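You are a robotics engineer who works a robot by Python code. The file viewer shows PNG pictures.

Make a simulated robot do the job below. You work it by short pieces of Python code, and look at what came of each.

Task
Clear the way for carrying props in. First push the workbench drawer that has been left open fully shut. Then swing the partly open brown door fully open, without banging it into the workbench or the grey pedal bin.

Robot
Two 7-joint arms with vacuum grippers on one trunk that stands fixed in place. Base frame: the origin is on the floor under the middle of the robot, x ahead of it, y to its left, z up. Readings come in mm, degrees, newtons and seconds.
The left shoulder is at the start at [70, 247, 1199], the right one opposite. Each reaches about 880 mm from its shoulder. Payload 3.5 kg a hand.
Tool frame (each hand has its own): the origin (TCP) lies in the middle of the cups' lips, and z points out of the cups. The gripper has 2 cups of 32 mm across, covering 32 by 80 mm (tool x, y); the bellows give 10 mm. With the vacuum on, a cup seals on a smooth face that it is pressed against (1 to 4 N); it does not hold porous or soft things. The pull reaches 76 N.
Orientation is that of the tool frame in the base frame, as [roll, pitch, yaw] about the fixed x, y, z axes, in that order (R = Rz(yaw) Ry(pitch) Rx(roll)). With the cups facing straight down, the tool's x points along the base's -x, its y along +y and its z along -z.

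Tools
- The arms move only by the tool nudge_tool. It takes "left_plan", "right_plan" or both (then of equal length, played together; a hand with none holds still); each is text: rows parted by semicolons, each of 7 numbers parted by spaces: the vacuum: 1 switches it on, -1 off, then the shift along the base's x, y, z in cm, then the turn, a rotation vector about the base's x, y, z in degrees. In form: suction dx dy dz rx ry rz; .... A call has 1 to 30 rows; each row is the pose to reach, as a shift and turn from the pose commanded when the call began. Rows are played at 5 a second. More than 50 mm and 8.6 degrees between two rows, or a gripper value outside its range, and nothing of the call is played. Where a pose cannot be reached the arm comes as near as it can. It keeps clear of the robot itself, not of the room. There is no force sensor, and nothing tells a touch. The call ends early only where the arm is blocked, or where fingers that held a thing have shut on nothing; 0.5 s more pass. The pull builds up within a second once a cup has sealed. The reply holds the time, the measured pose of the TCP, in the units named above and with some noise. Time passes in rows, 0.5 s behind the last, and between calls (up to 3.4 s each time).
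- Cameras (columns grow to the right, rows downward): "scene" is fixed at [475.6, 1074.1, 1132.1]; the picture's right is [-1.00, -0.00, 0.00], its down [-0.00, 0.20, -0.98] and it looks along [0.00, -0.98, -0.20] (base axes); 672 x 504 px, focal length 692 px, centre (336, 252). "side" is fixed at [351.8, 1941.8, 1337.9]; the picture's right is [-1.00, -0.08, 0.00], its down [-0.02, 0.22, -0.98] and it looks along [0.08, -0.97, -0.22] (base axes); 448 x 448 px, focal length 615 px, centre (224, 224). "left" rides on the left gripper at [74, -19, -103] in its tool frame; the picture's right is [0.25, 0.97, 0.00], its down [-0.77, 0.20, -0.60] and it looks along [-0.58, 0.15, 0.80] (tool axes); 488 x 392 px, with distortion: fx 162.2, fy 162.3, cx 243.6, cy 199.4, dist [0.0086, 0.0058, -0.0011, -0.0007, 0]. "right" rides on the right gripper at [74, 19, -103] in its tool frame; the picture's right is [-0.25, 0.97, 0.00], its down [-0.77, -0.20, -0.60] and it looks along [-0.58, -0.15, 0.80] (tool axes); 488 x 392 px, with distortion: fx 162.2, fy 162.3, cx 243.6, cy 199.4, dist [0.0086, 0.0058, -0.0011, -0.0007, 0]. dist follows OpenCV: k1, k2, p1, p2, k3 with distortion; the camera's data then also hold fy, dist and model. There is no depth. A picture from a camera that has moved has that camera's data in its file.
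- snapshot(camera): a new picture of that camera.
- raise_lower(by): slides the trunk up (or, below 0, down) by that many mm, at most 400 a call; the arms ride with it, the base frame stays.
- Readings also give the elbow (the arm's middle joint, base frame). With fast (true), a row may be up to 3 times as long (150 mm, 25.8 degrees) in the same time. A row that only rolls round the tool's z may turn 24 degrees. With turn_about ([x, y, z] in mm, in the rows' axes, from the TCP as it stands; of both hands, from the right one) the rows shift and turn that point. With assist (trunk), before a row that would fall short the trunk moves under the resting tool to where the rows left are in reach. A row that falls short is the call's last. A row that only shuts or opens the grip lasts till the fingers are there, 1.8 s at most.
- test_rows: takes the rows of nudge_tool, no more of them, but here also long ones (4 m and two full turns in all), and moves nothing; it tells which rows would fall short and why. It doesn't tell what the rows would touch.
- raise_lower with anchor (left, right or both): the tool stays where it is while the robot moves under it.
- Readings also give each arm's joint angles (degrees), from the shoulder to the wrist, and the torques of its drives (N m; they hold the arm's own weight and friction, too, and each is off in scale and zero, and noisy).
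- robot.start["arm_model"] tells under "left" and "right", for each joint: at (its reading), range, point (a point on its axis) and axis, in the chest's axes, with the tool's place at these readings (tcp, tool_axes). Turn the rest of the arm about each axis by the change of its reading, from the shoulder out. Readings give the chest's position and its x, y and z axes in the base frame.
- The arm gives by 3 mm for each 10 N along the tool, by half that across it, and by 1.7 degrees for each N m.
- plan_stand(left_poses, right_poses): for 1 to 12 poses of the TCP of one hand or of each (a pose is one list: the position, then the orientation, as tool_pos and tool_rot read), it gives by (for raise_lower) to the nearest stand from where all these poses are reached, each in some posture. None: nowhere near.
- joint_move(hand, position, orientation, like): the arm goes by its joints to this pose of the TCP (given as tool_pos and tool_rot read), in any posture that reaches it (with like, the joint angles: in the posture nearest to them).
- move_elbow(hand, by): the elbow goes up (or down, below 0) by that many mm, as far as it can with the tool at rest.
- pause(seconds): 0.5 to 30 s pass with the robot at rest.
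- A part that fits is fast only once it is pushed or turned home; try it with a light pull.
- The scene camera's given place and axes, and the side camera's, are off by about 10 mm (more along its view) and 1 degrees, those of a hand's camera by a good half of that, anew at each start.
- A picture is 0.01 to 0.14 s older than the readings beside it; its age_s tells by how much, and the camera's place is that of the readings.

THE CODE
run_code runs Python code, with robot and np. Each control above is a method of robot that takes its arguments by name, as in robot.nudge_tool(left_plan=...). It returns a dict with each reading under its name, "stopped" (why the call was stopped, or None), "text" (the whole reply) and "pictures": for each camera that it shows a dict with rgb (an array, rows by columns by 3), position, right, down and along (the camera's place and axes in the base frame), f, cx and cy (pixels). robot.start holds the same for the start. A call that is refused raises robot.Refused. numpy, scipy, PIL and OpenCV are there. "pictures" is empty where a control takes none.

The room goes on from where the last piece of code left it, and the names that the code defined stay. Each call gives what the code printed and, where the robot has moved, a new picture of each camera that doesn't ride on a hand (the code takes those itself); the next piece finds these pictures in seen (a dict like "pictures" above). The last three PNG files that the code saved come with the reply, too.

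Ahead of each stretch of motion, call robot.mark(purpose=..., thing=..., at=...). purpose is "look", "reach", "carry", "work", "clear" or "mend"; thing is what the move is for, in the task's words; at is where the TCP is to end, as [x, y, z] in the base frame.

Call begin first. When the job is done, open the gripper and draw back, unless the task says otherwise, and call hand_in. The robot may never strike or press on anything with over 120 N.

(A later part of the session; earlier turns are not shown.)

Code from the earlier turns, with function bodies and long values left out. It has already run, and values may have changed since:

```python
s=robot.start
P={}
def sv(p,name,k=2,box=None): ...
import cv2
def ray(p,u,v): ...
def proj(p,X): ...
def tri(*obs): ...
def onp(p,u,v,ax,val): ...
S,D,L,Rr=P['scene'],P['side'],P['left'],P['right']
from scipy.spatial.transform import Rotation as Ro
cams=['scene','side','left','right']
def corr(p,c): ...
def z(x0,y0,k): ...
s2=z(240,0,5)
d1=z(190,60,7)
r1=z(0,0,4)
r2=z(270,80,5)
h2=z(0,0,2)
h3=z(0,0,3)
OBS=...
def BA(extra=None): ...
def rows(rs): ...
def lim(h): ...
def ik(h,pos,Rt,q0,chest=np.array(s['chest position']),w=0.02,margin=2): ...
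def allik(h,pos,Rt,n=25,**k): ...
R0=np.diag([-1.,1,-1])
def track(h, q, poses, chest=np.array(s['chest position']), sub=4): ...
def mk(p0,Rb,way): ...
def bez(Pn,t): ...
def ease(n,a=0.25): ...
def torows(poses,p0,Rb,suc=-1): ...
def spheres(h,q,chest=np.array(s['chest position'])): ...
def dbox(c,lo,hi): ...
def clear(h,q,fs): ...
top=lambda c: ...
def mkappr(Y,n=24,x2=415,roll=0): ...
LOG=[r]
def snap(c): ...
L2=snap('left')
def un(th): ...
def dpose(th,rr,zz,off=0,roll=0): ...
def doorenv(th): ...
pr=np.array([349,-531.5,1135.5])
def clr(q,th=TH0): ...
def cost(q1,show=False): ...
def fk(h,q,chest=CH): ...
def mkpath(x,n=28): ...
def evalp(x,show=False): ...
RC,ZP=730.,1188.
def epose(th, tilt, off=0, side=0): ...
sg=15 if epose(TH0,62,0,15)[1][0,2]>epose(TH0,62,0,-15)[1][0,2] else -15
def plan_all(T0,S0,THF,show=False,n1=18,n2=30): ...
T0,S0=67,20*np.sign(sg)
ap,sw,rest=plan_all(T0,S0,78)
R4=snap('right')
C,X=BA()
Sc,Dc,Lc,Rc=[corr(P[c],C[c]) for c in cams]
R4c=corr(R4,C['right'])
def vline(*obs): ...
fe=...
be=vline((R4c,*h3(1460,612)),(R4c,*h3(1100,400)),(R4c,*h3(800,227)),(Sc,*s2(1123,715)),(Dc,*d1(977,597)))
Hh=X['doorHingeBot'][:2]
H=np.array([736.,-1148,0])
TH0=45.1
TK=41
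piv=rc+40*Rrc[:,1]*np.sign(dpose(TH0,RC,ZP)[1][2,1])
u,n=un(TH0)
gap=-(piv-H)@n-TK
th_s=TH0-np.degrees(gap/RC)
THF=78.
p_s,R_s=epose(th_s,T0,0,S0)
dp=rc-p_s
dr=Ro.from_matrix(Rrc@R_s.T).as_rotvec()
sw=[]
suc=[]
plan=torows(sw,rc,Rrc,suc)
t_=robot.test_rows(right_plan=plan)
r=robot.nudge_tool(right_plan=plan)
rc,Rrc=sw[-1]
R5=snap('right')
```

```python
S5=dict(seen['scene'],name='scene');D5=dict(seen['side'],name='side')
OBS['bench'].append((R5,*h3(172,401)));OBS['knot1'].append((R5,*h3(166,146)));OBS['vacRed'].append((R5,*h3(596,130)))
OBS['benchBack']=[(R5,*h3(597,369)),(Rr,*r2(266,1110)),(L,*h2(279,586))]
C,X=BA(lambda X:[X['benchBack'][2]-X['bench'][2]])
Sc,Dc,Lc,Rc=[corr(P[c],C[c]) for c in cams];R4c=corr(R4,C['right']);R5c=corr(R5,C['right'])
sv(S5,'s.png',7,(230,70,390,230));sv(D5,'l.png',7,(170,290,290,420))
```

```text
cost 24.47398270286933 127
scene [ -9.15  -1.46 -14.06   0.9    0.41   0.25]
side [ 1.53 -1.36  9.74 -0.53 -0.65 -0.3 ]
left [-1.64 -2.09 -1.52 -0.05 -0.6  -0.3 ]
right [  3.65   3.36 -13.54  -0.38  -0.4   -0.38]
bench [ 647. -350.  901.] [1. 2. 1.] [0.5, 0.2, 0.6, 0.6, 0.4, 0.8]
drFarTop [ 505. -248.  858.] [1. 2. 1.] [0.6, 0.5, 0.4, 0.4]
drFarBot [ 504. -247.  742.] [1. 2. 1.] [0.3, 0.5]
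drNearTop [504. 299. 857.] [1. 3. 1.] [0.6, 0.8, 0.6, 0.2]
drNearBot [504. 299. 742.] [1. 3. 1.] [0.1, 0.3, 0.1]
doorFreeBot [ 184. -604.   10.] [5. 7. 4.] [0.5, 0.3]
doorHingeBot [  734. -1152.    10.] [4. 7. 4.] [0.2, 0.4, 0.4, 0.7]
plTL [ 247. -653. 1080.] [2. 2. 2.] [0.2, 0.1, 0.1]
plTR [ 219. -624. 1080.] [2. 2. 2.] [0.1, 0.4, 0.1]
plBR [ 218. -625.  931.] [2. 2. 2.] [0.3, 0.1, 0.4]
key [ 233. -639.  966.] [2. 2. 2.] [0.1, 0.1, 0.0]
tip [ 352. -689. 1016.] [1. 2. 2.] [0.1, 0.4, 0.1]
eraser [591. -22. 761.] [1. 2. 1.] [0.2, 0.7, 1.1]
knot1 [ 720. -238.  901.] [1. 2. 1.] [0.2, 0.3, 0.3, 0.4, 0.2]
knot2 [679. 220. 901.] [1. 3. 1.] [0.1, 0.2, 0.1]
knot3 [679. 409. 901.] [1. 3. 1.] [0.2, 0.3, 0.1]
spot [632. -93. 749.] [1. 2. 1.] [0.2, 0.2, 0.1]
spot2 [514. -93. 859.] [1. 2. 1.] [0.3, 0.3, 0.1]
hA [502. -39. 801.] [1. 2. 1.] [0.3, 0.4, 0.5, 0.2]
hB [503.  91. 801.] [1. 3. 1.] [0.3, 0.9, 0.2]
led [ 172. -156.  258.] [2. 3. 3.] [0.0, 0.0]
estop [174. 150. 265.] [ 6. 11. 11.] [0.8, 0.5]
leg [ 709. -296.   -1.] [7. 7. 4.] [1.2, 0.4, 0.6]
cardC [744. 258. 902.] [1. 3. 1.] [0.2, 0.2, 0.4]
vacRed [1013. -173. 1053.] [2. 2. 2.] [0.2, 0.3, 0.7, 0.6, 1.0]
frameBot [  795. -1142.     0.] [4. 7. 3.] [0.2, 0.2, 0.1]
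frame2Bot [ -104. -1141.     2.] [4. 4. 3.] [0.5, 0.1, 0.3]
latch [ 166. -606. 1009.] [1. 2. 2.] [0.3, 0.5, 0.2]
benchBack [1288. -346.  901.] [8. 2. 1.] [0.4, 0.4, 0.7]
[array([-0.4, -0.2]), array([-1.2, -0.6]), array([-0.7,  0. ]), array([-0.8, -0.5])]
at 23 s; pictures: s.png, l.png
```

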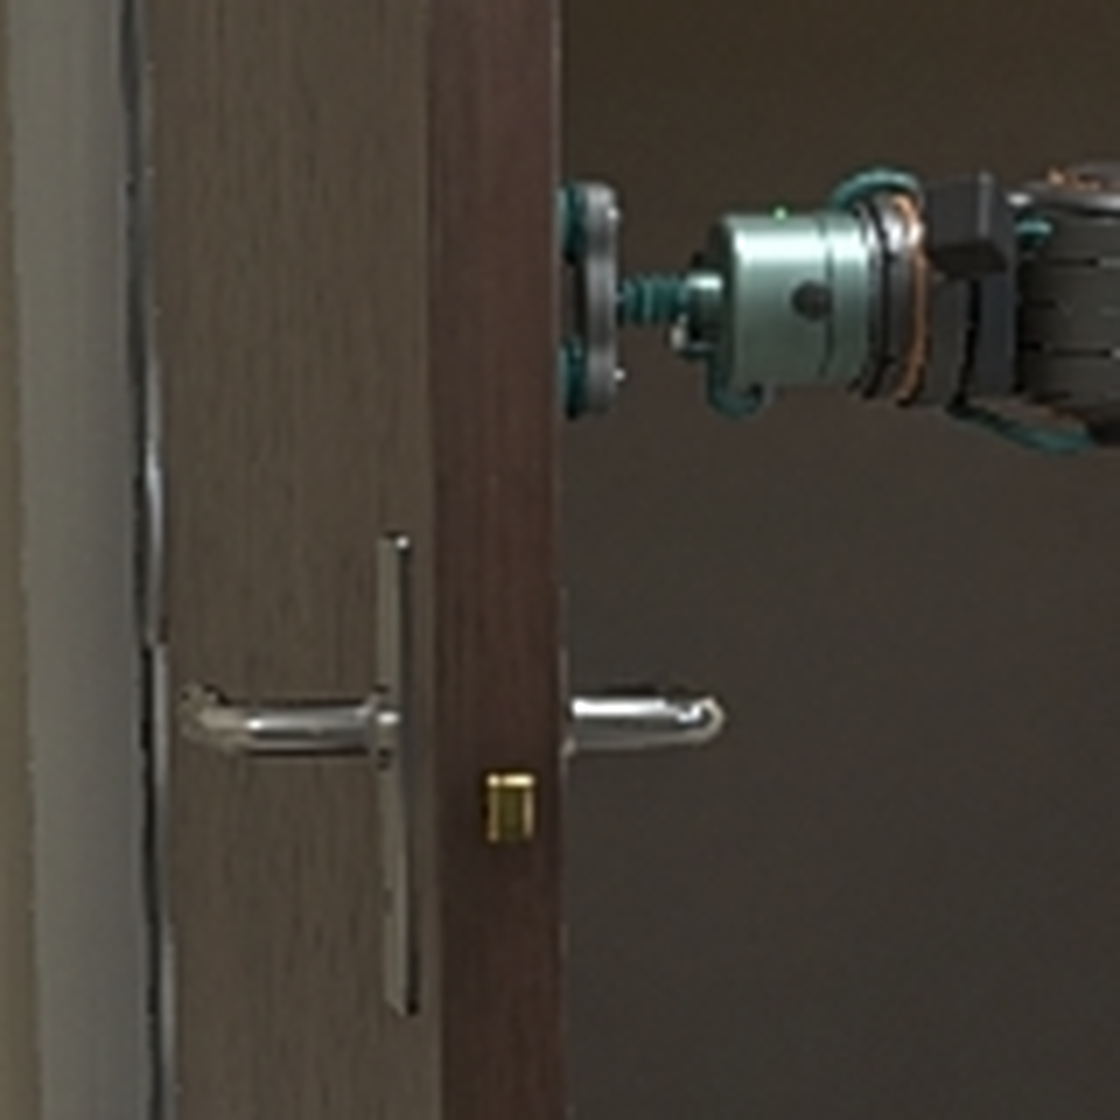

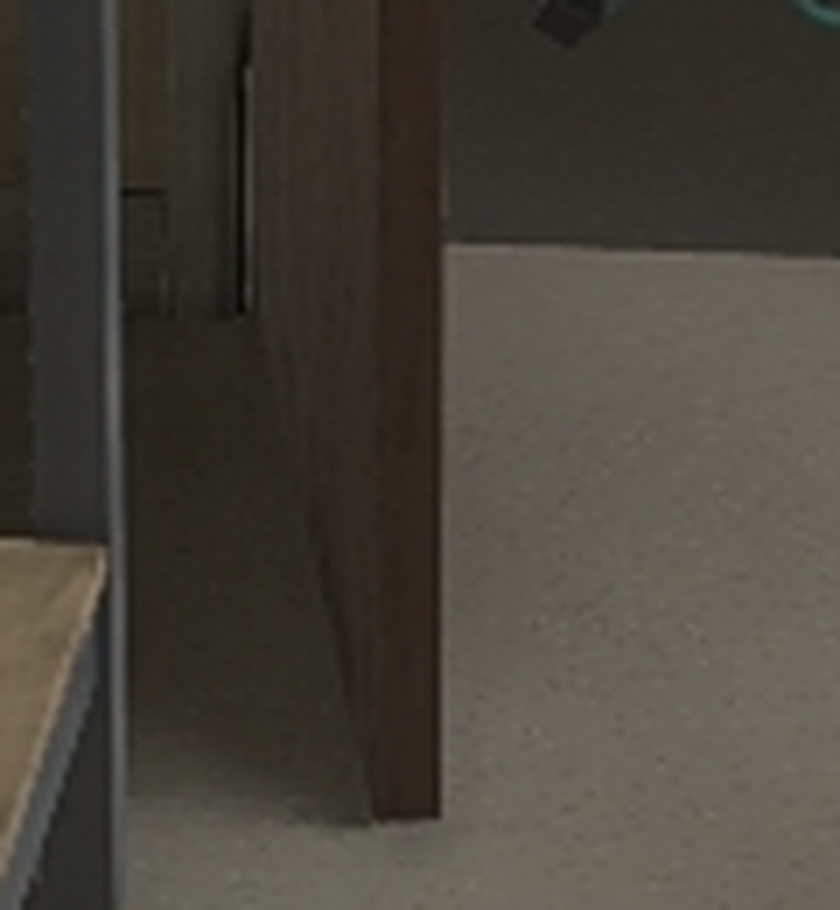

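```python
s5=z(230,70,7);d5=z(170,290,7)
fe0=vline((R4c,*h3(1460,399)),(R4c,*h3(1000,222)),(R4c,*h3(600,50)),(Rc,*r1(570,2)),(Rc,*r1(700,96)),(Sc,*s2(1077,715)),(Dc,*d1(927,597)))
be0=vline((R4c,*h3(1460,612)),(R4c,*h3(1100,400)),(R4c,*h3(800,227)),(Sc,*s2(1123,715)),(Dc,*d1(977,597)))
fe1=vline((R5c,*h3(1460,150)),(R5c,*h3(1000,278)),(R5c,*h3(600,383)),(Sc,*s5(435,500)),(Dc,*d5(372,800)))
be1=vline((R5c,*h3(1460,203)),(R5c,*h3(1000,323)),(R5c,*h3(620,420)),(Sc,*s5(561,500)),(Dc,*d5(441,800)))
print(fe0,be0,fe1,be1,sep='\n')
print('knuckle',onp(Sc,*s5(153,490),1,-1145),onp(Dc,*d1(100,530),1,-1145))
for Hx in (736,740,744):
  for a,b in((fe0[0],fe1[0]),(be0[0],be1[0])):
    m=(a+b)/2;d=b-a;Hy=m[1]-(Hx-m[0])*d[0]/d[1];Rr_=np.linalg.norm(b-[Hx,Hy])
    print(Hx,round(Hy),'R',round(Rr_),'ymax',round(Hy+Rr_,1),'ang',np.degrees(np.arctan2(b[1]-Hy,Hx-b[0])).round(1))
print('door bottom',onp(Dc,*d5(372,819),2,9))
print(robot.snapshot(camera='side')['text'])
```

```text
(array([ 186.43, -598.74]), array([ 0.49,  0.23, -0.15,  0.39,  0.37,  0.42, -0.78]))
(array([ 157.38, -627.12]), array([ 0.32, -0.65,  0.21, -1.01,  0.97]))
(array([ 568.3 , -386.83]), array([ 0.38, -0.39,  0.04,  0.96, -0.96]))
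(array([ 529.26, -395.69]), array([-0.01, -0.44,  0.43, -0.51,  0.51]))
knuckle [  737.9 -1145.   1075. ] [  738.7 -1145.   1072.2]
736 -1139 R 771 ymax -368.4 ang 77.4
736 -1142 R 775 ymax -367.6 ang 74.5
740 -1146 R 779 ymax -367.7 ang 77.3
740 -1149 R 782 ymax -366.8 ang 74.4
744 -1153 R 787 ymax -367.0 ang 77.1
744 -1155 R 789 ymax -365.9 ang 74.2
door bottom [ 570.  -395.2    9. ]
taken
at 23 s; pictures: none, as the robot has not moved
```

```python
H=np.array([738.5,-1145,0]);thc=77.4
pA=np.array([544.1,-442.8,1153.]);RA=Ro.from_euler('xyz',[90.3,1.2,102.3],degrees=True).as_matrix();thA=77.4
def arc(th):
    Z=Ro.from_euler('z',-(th-thA),degrees=True).as_matrix();return H+Z@(pA-H),Z@RA
tmpl=cv2.cvtColor(R5['rgb'],cv2.COLOR_RGB2GRAY)[200:218,262:282]
def squeeze(p):
    g=cv2.cvtColor(p['rgb'],cv2.COLOR_RGB2GRAY)[190:240,255:295]
    m=cv2.matchTemplate(g,tmpl,cv2.TM_CCOEFF_NORMED);i=np.unravel_index(m.argmax(),m.shape);return int(i[0]-10),round(float(m.max()),2)
def swing(to,n):
    global rc,Rrc,thc
    p0,R_0=arc(thc);dp=rc-p0;dr=Ro.from_matrix(Rrc@R_0.T).as_rotvec();po=[]
    for i,t in enumerate(ease(n,.3) if n>5 else np.arange(1,n+1)/n):
        p,Rm=arc(thc+(to-thc)*t);b=max(0,1-(i+1)/3);po.append((p+dp*b,Ro.from_rotvec(dr*b).as_matrix()@Rm))
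    r=robot.nudge_tool(right_plan=torows(po,rc,Rrc,1));LOG.append(r)
    rc,Rrc=po[-1];thc=to
    e=Rrc.T@(np.array(r['right_tool_pos'])-rc);p=snap('right');sq=squeeze(p)
    print(to,'stopped',r['stopped'],'err(tool)',e,'rot',r['right_tool_rot'],'sq',sq,'q',r['right_joint angles'],'tq',r['right_joint torques'])
    return r,e,sq,p
robot.mark(purpose='work',thing='brown door',at=[round(float(v)) for v in arc(87)[0]])
r,e,sq,R6=swing(87,14);sv(R6,'r.png',3)
```

```text
max step 12.4 1.0 1.0
87 stopped None err(tool) [ 1.03 -0.98  0.13] rot [90.6, 1.4, 92.4] sq (0, 0.97) q [139.8, 36.0, -12.4, 108.5, -50.0, 42.6, 28.0] tq [21.24, -19.08, 14.97, -18.76, -3.07, 1.04, -0.03]
at 26 s; pictures: scene, side, r.png
```

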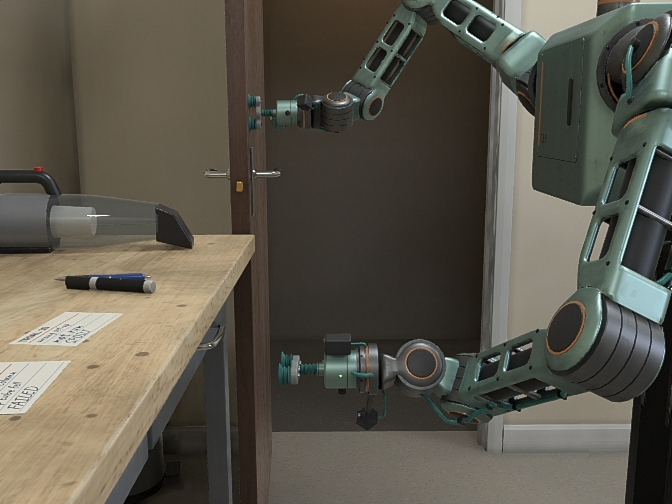

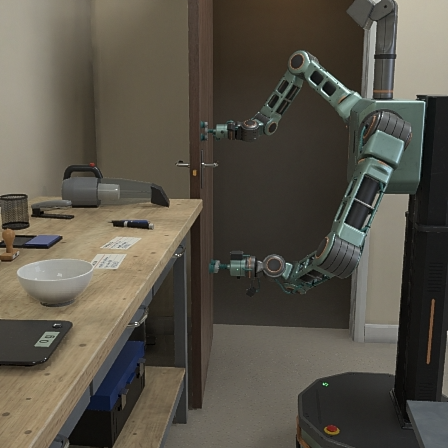

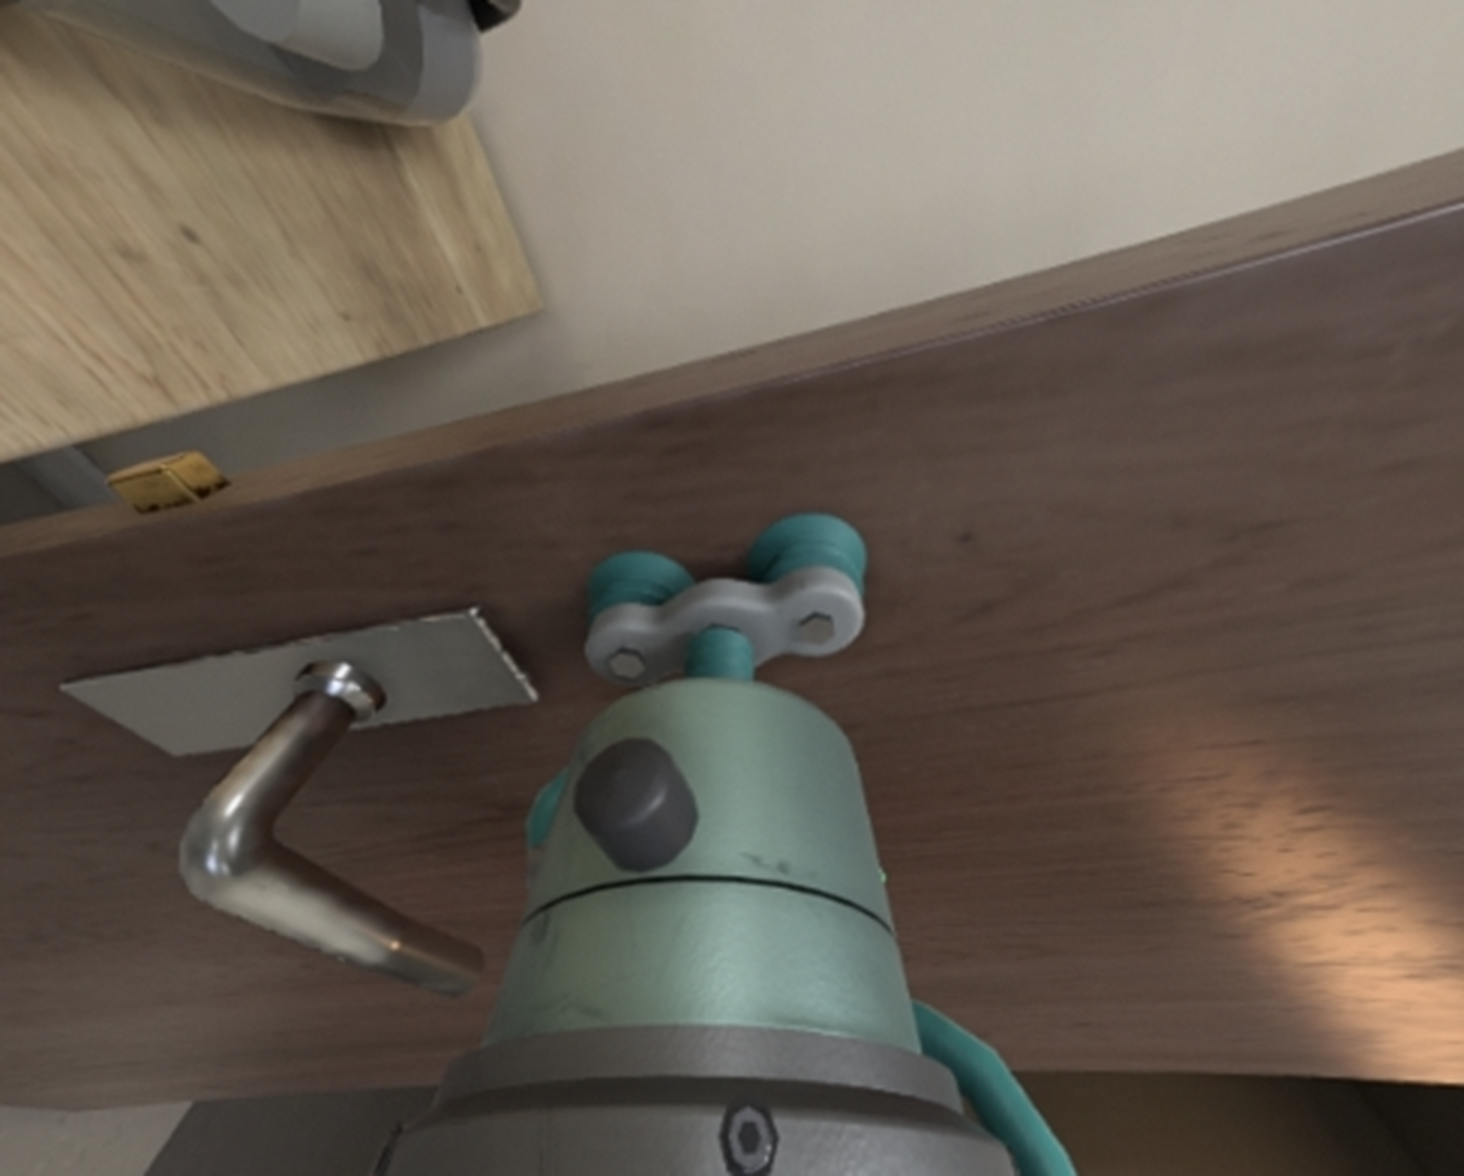

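```python
def greg(h,q):
    p,Rm,pt,ax=fk(h,np.array(q));cols=[]
    for c,k in [((pt[1]+pt[3])/2,2),(pt[3],3),((pt[3]+pt[4])/2,4),(pt[5],5),(p-100*Rm[:,2],7)]:
        cols.append([np.cross((c-pt[i])/1000,[0,0,9.81])@ax[i] if i<k else 0 for i in range(7)])
    return np.array(cols).T
free=[('left',s),('right',s),('left',LOG[0]),('left',LOG[2]),('right',LOG[2]),('right',LOG[3]),('left',LOG[3])]
from scipy.optimize import nnls
A=np.vstack([greg(h,x[h+'_joint angles']) for h,x in free]);b=np.concatenate([x[h+'_joint torques'] for h,x in free])
ms,rn=nnls(A,b);print(ms,rn/np.sqrt(len(b)))
def force(h,x):
    q=np.array(x[h+'_joint angles']);p,Rm,pt,ax=fk(h,q)
    J=np.vstack([np.cross(ax,p-pt).T/1000,ax.T])
    return np.linalg.lstsq(J.T,np.array(x[h+'_joint torques'])-greg(h,q)@ms,rcond=None)[0]
print('drawer',force('left',LOG[1]))
for x in LOG[3:]: print(force('right',x),x['right_tool_pos'])
print(rc)
po=[arc(t) for t in np.arange(88,112,1.)]
print(robot.test_rows(right_plan=torows(po,rc,Rrc,1))['text'])
```

```text
[0.   3.15 1.46 0.   1.64] 0.950151901198465
drawer [17.58  1.21 -1.5  -0.19  0.84 -0.08]
[ 1.89  3.55 -4.28 -1.24  1.14 -0.41] [153.3, -708.4, 1172.4]
[ 70.28  22.62 -18.89   0.85  -1.2    0.03] [543.0, -443.5, 1153.0]
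[71.94  2.61 -4.15 -0.21 -2.18  0.73] [664.0, -419.2, 1152.0]
[ 663.93 -420.21 1153.  ]
max step 12.7 1.0 1.0
right hand would fall short: row 22, 23, 24 (row 22: the arm is stretched; short by 11.0 mm and 1.0 degrees; no clear posture reaches the last pose from here; with assist the robot looks for a place from which the rows are in reach)
at 26 s; pictures: scene, side
```

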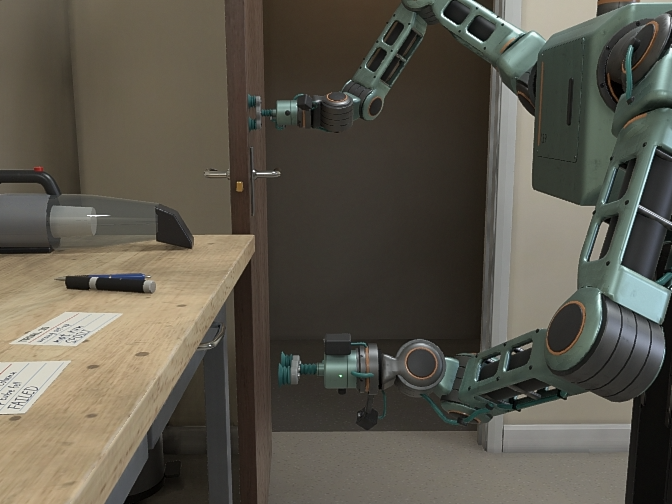

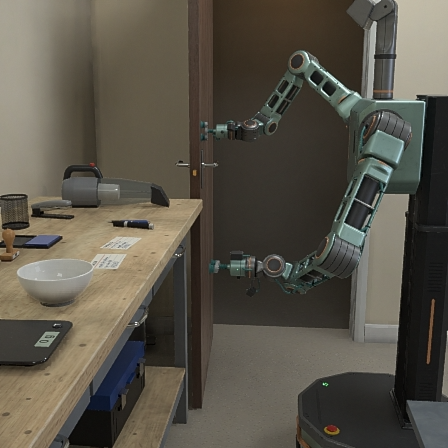

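```python
def swing(to,n,suc=-1):
    global rc,Rrc,thc
    po=[arc(thc+(to-thc)*t) for t in ease(n,.3)]
    r=robot.nudge_tool(right_plan=torows(po,rc,Rrc,suc));LOG.append(r)
    rc,Rrc=po[-1];thc=to
    e=Rrc.T@(np.array(r['right_tool_pos'])-rc);p=snap('right');sq=squeeze(p);F=force('right',r)
    g=cv2.cvtColor(p['rgb'],cv2.COLOR_RGB2GRAY);m=cv2.matchTemplate(g[160:270,110:220],tp2,cv2.TM_CCOEFF_NORMED);i=np.unravel_index(m.argmax(),m.shape)
    sh=(int(i[0]-35),int(i[1]-35))
    print(to,'stopped',r['stopped'],'err',e,'sq',sq,'plate shift',sh,'F',F[:3])
    return r,e,sq,p,F,sh
tp2=cv2.cvtColor(R6['rgb'],cv2.COLOR_RGB2GRAY)[195:240,145:186]
for to in (89,91,93,95,97,99,101):
    robot.mark(purpose='work',thing='brown door',at=[round(float(v)) for v in arc(to)[0]])
    r,e,sq,R7,F,sh=swing(to,4)
    if r['stopped'] or e[2]<-2.5 or sq[0]>=4 or max(map(abs,sh))>6: break
sv(R7,'r.png',3)
```

```text
max step 9.0 0.7 0.7
89 stopped None err [ 1.66 -0.56  0.36] sq (-2, 0.95) plate shift (-1, 0) F [ 0.29  0.61 -8.25]
max step 9.0 0.7 0.7
91 stopped None err [ 0.35 -0.3  -1.27] sq (-2, 0.93) plate shift (-7, 2) F [-0.16 -0.58 -7.52]
at 28 s; pictures: scene, side, r.png
```

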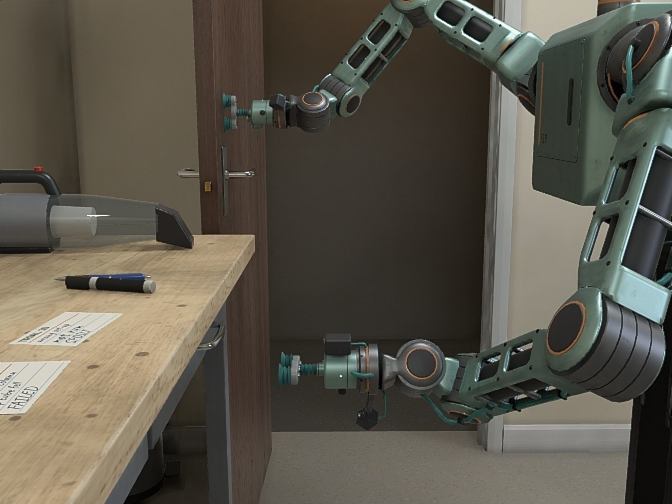

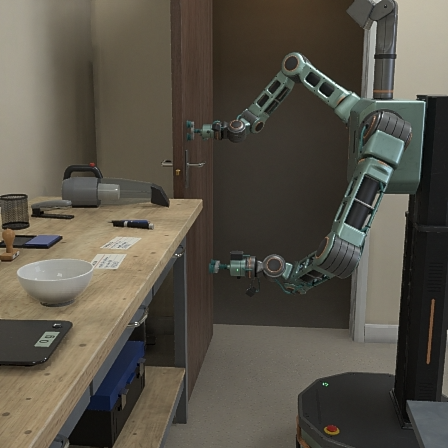

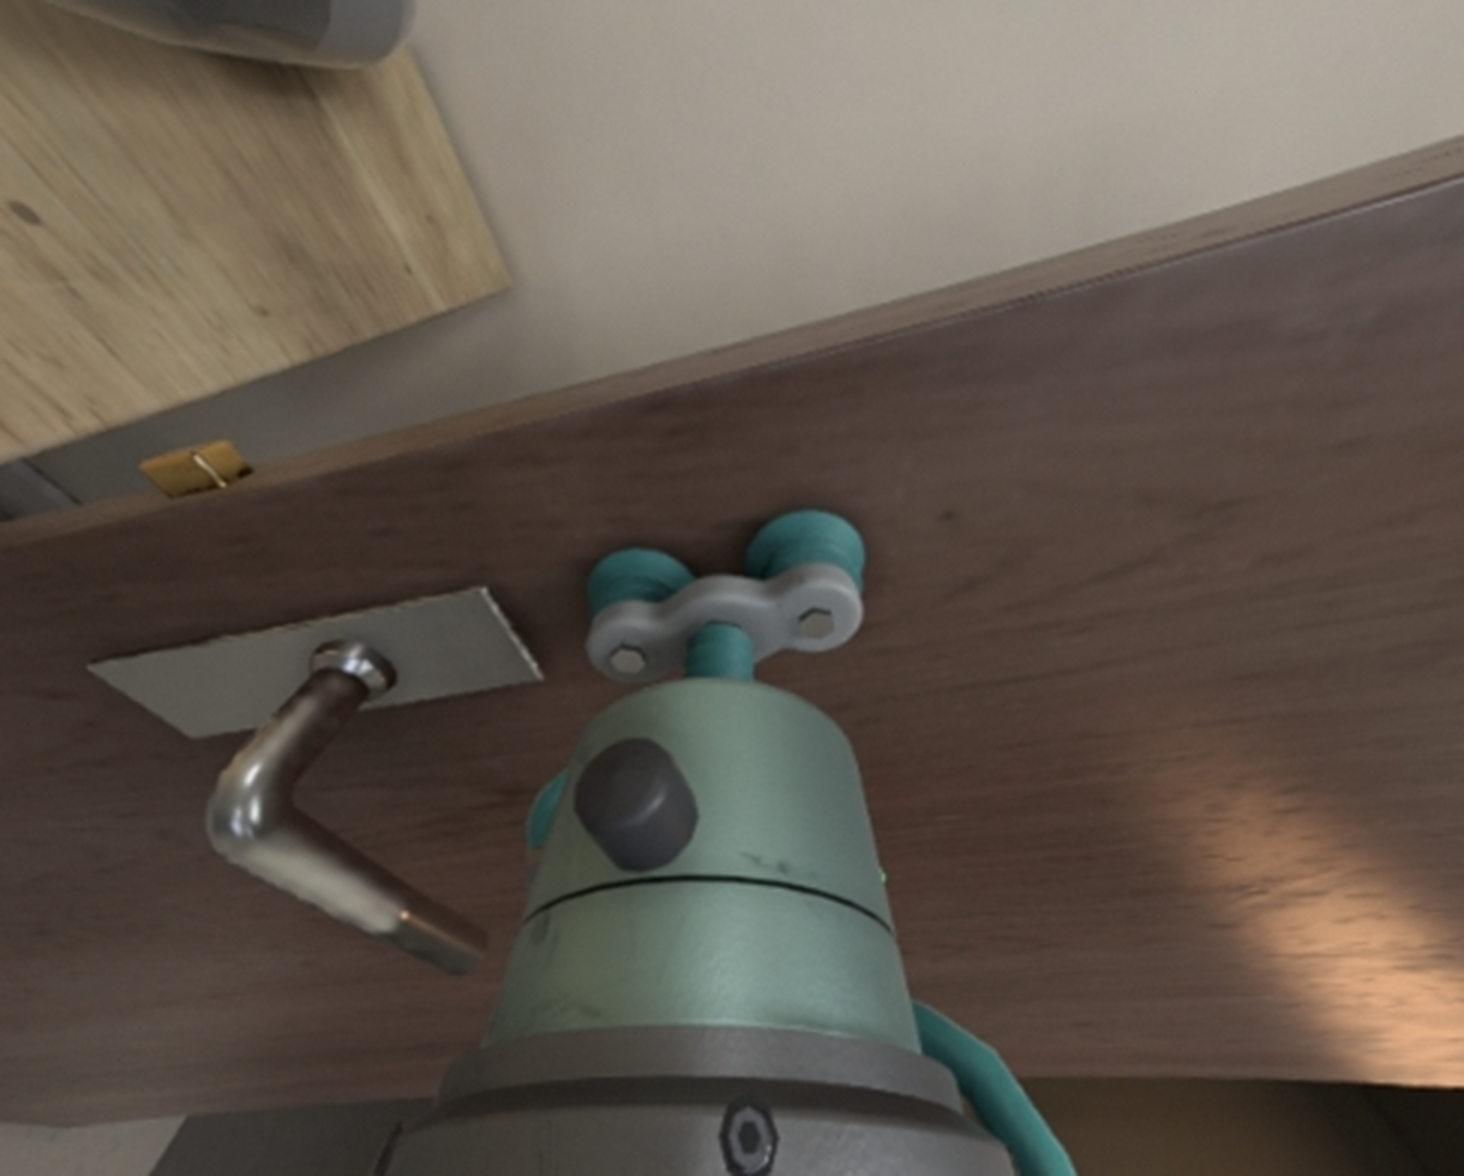

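```python
for to in (93.3,95.6,97.9,100.2,102.5):
    robot.mark(purpose='work',thing='brown door',at=[round(float(v)) for v in arc(to)[0]])
    r,e,sq,R8,F,sh=swing(to,5)
    if r['stopped'] or e[2]<-2.8 or sq[0]>=3 or max(map(abs,sh))>18: break
sv(R8,'r.png',3)
```

```text
max step 8.0 0.6 0.6
93.3 stopped None err [ 1.18  1.72 -1.5 ] sq (-2, 0.92) plate shift (-5, 1) F [-0.4  -0.95 -7.4 ]
max step 8.0 0.6 0.6
95.6 stopped None err [ 1.13  1.32 -0.58] sq (-2, 0.9) plate shift (-6, 3) F [ 1.17 -1.19 -7.09]
max step 8.0 0.6 0.6
97.9 stopped None err [ 1.33  0.32 -1.13] sq (-2, 0.9) plate shift (-6, 2) F [ 1.65 -0.43 -6.75]
max step 8.0 0.6 0.6
100.2 stopped None err [-0.91 -0.23 -1.26] sq (2, 0.86) plate shift (1, -3) F [ 7.95 -2.72 -6.72]
max step 8.0 0.6 0.6
102.5 stopped None err [ -2.55  -0.58 -24.57] sq (9, 0.91) plate shift (7, -6) F [48.55 -5.25  0.54]
at 35 s; pictures: scene, side, r.png
```

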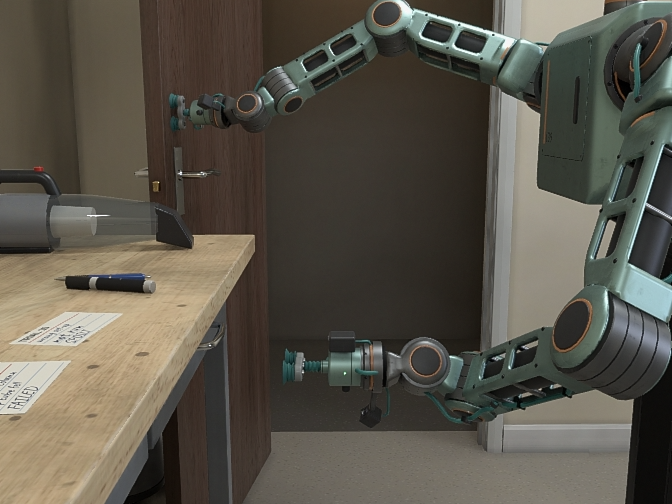

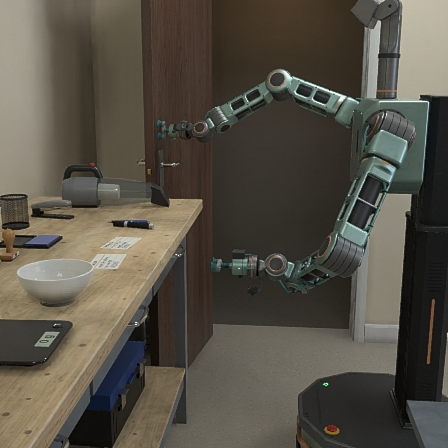

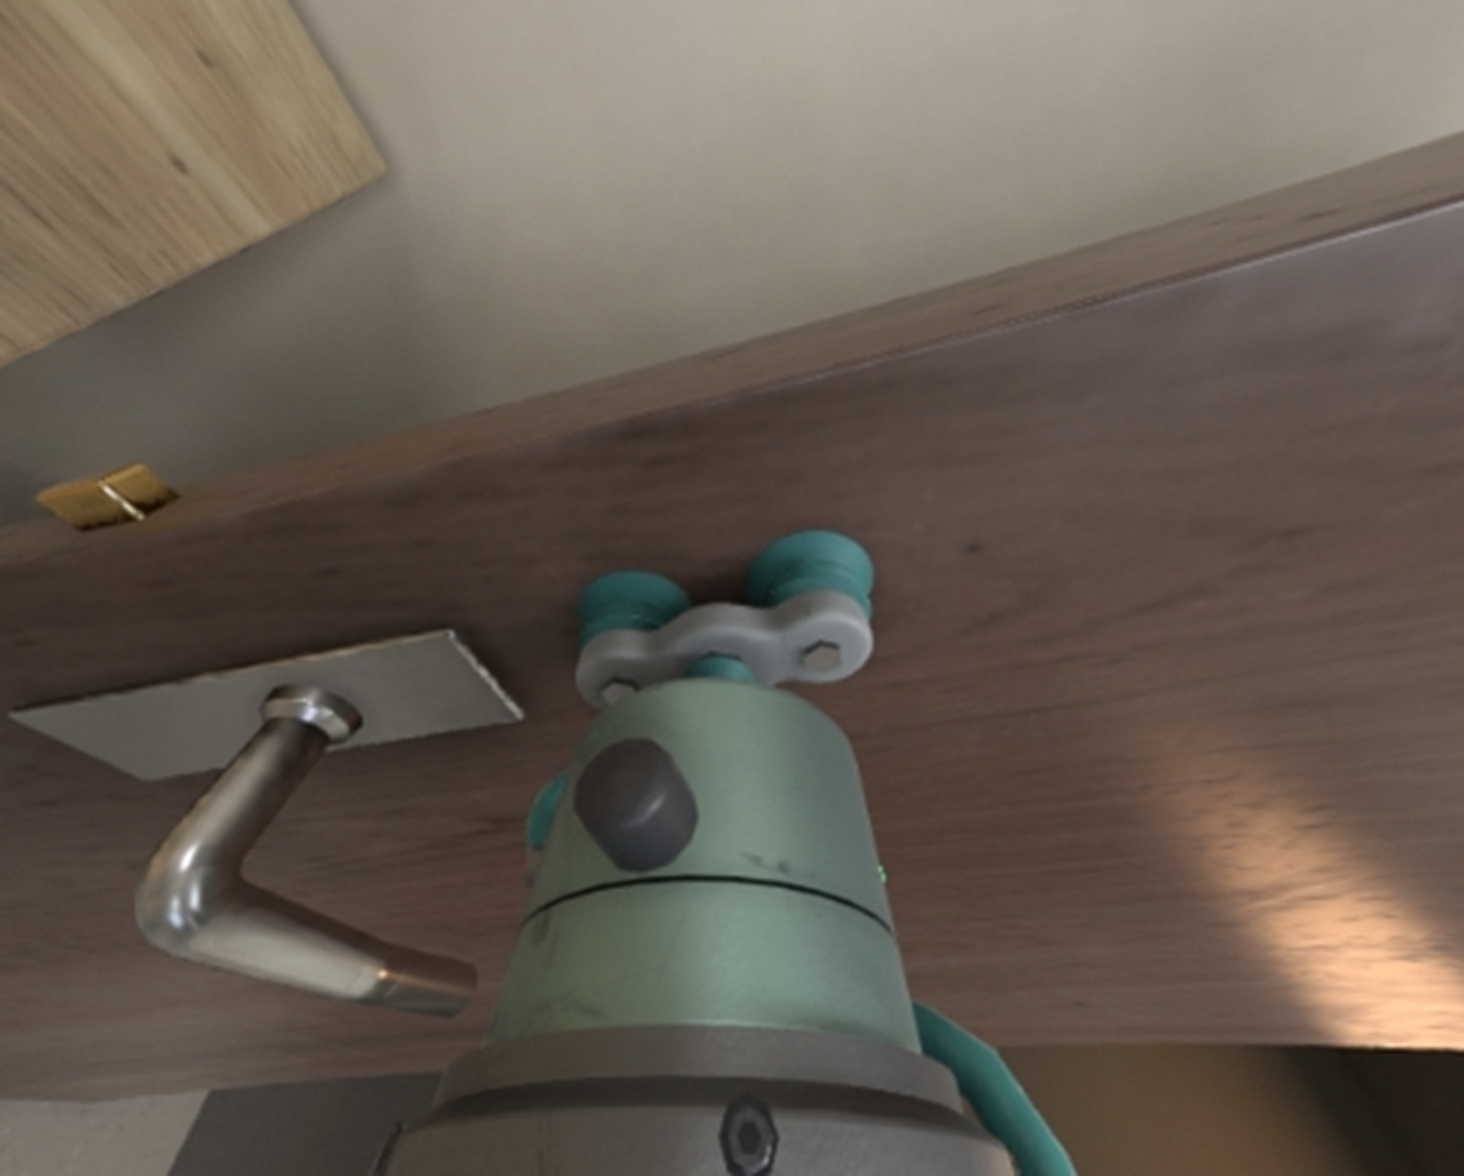

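```python
Sbefore=seen['scene']
nz=Rrc[:,2].copy();nz[2]=0
po=[(rc-nz*d,Rrc) for d in (6,14,22,29,36,46)]
end=np.array([570.,-330,1130]);Rend=Ro.from_euler('z',12,degrees=True).as_matrix()@Rrc
rv=Ro.from_matrix(Rend@Rrc.T).as_rotvec();p0=po[-1][0]
v=np.array([18,28,36,38,38,36,28,18,8.])
for t in np.cumsum(v)/v.sum(): po.append((bez([p0,p0-nz*125,end],t),Ro.from_rotvec(rv*t).as_matrix()@Rrc))
plan=torows(po,rc,Rrc);t_=robot.test_rows(right_plan=plan);print(t_['text'])
assert 'every row' in t_['text']
robot.mark(purpose='clear',thing='brown door',at=end.tolist())
r=robot.nudge_tool(right_plan=plan);print(r['text']);LOG.append(r);rc,Rrc=po[-1]
R9=snap('right');sv(R9,'r.png',2);L9=snap('left');sv(L9,'l.png',2);S9=snap('scene')
sv({'rgb':np.hstack([Sbefore['rgb'][:,100:280],S9['rgb'][:,100:280],P['scene']['rgb'][:,100:280]])},'s.png',2)
```

```text
max step 40.3 1.8 1.8
every row is in reach
time: 38.5
left_tool_pos: [555.2, 183.9, 796.3]
left_tool_rot: [127.7, 89.9, 127.6]
left_joint angles: [23.4, 30.8, 97.1, 90.6, -70.5, 20.2, -147.7]
left_joint torques: [14.43, 4.48, 6.13, 3.76, -0.71, -0.7, 0.01]
left_elbow: [203.4, 404.5, 901.5]
right_tool_pos: [567.8, -328.3, 1128.4]
right_tool_rot: [90.5, 1.2, 88.9]
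right_joint angles: [129.1, 41.8, -1.2, 133.2, -83.8, 58.8, -22.4]
right_joint torques: [13.46, -6.07, 3.71, 0.57, -1.44, -0.36, -0.01]
right_elbow: [297.7, -484.5, 1341.9]
right joints allow a turn about the tool's z of: [200.0, -150.0]
trunk travel left (down, up): [-695.0, 145.0]
chest position: [1.2, 0.5, 1198.9]
chest axes: [[1.0, 0.0, -0.0002], [0.0, 1.0, -0.0001], [0.0002, 0.0001, 1.0]]
at 38 s; pictures: scene, side, r.png, l.png, s.png
```

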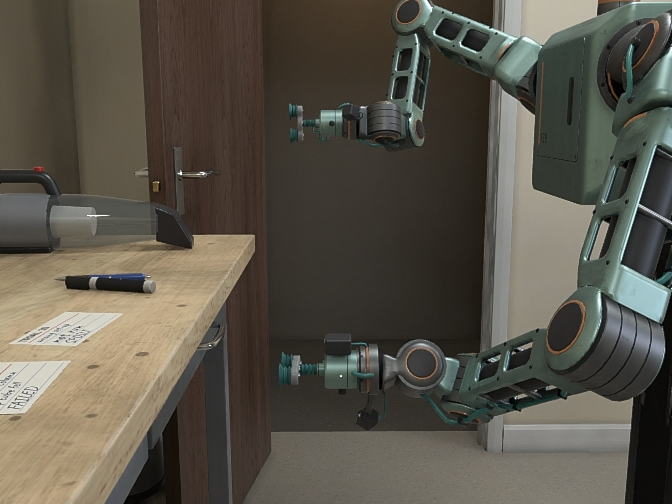

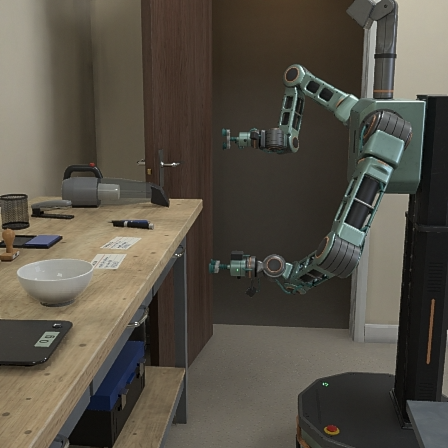

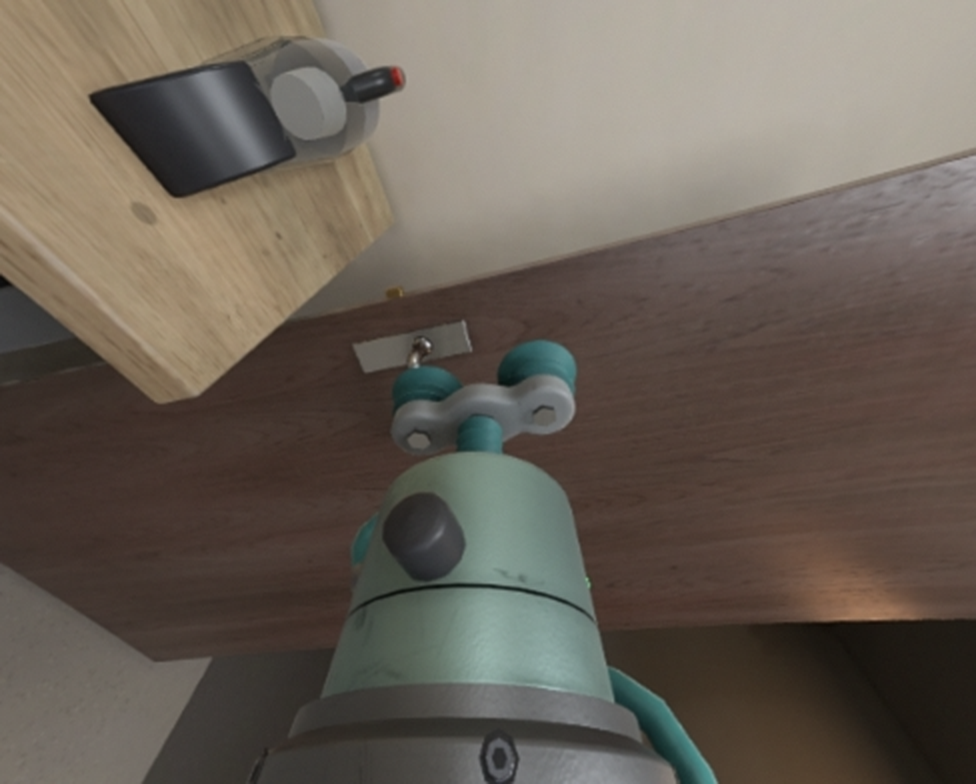

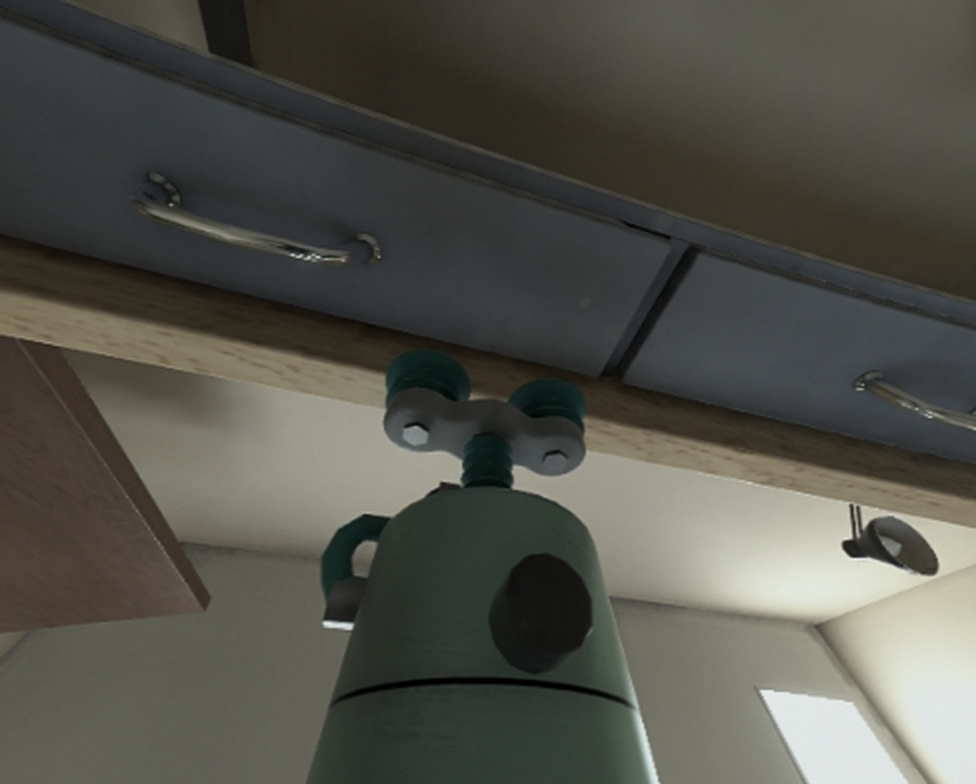

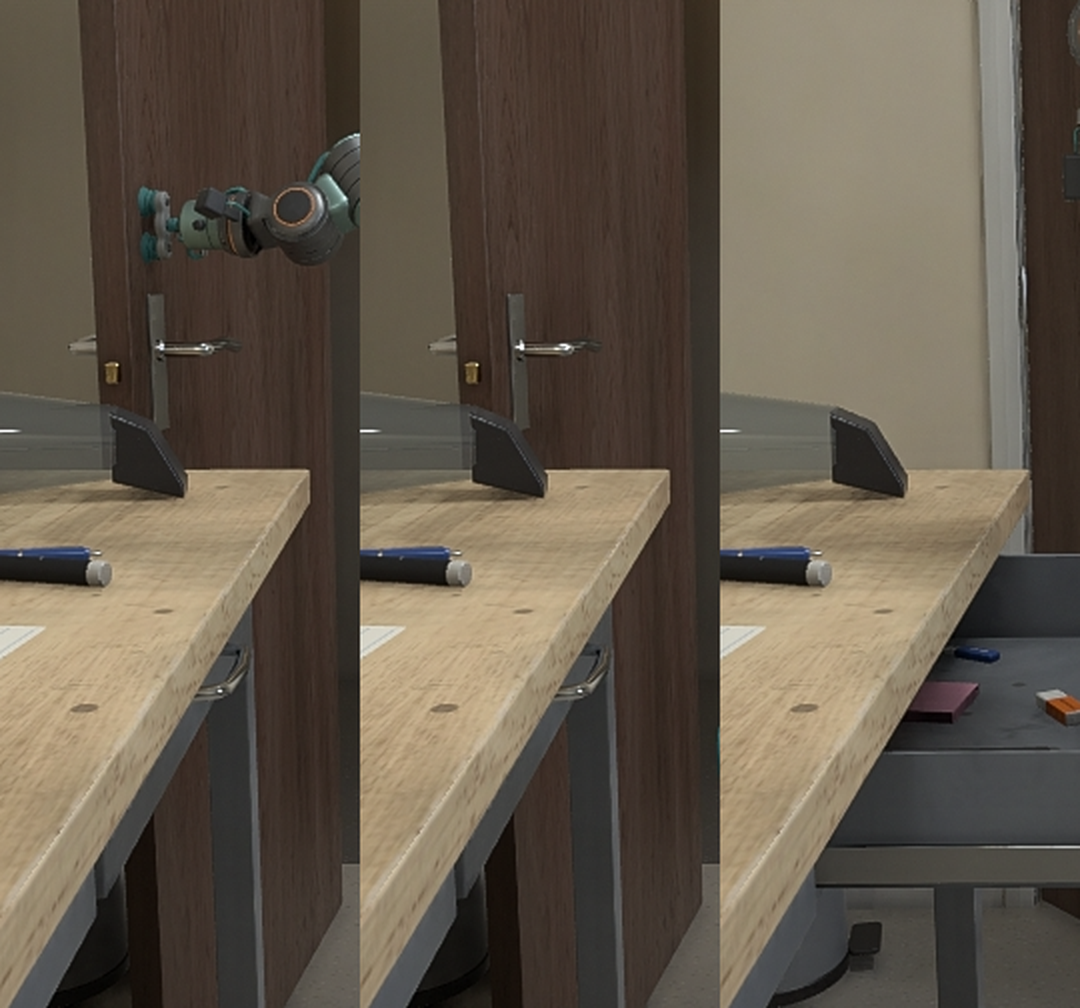

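Request:
hand_in()

```text
Handed in.
```

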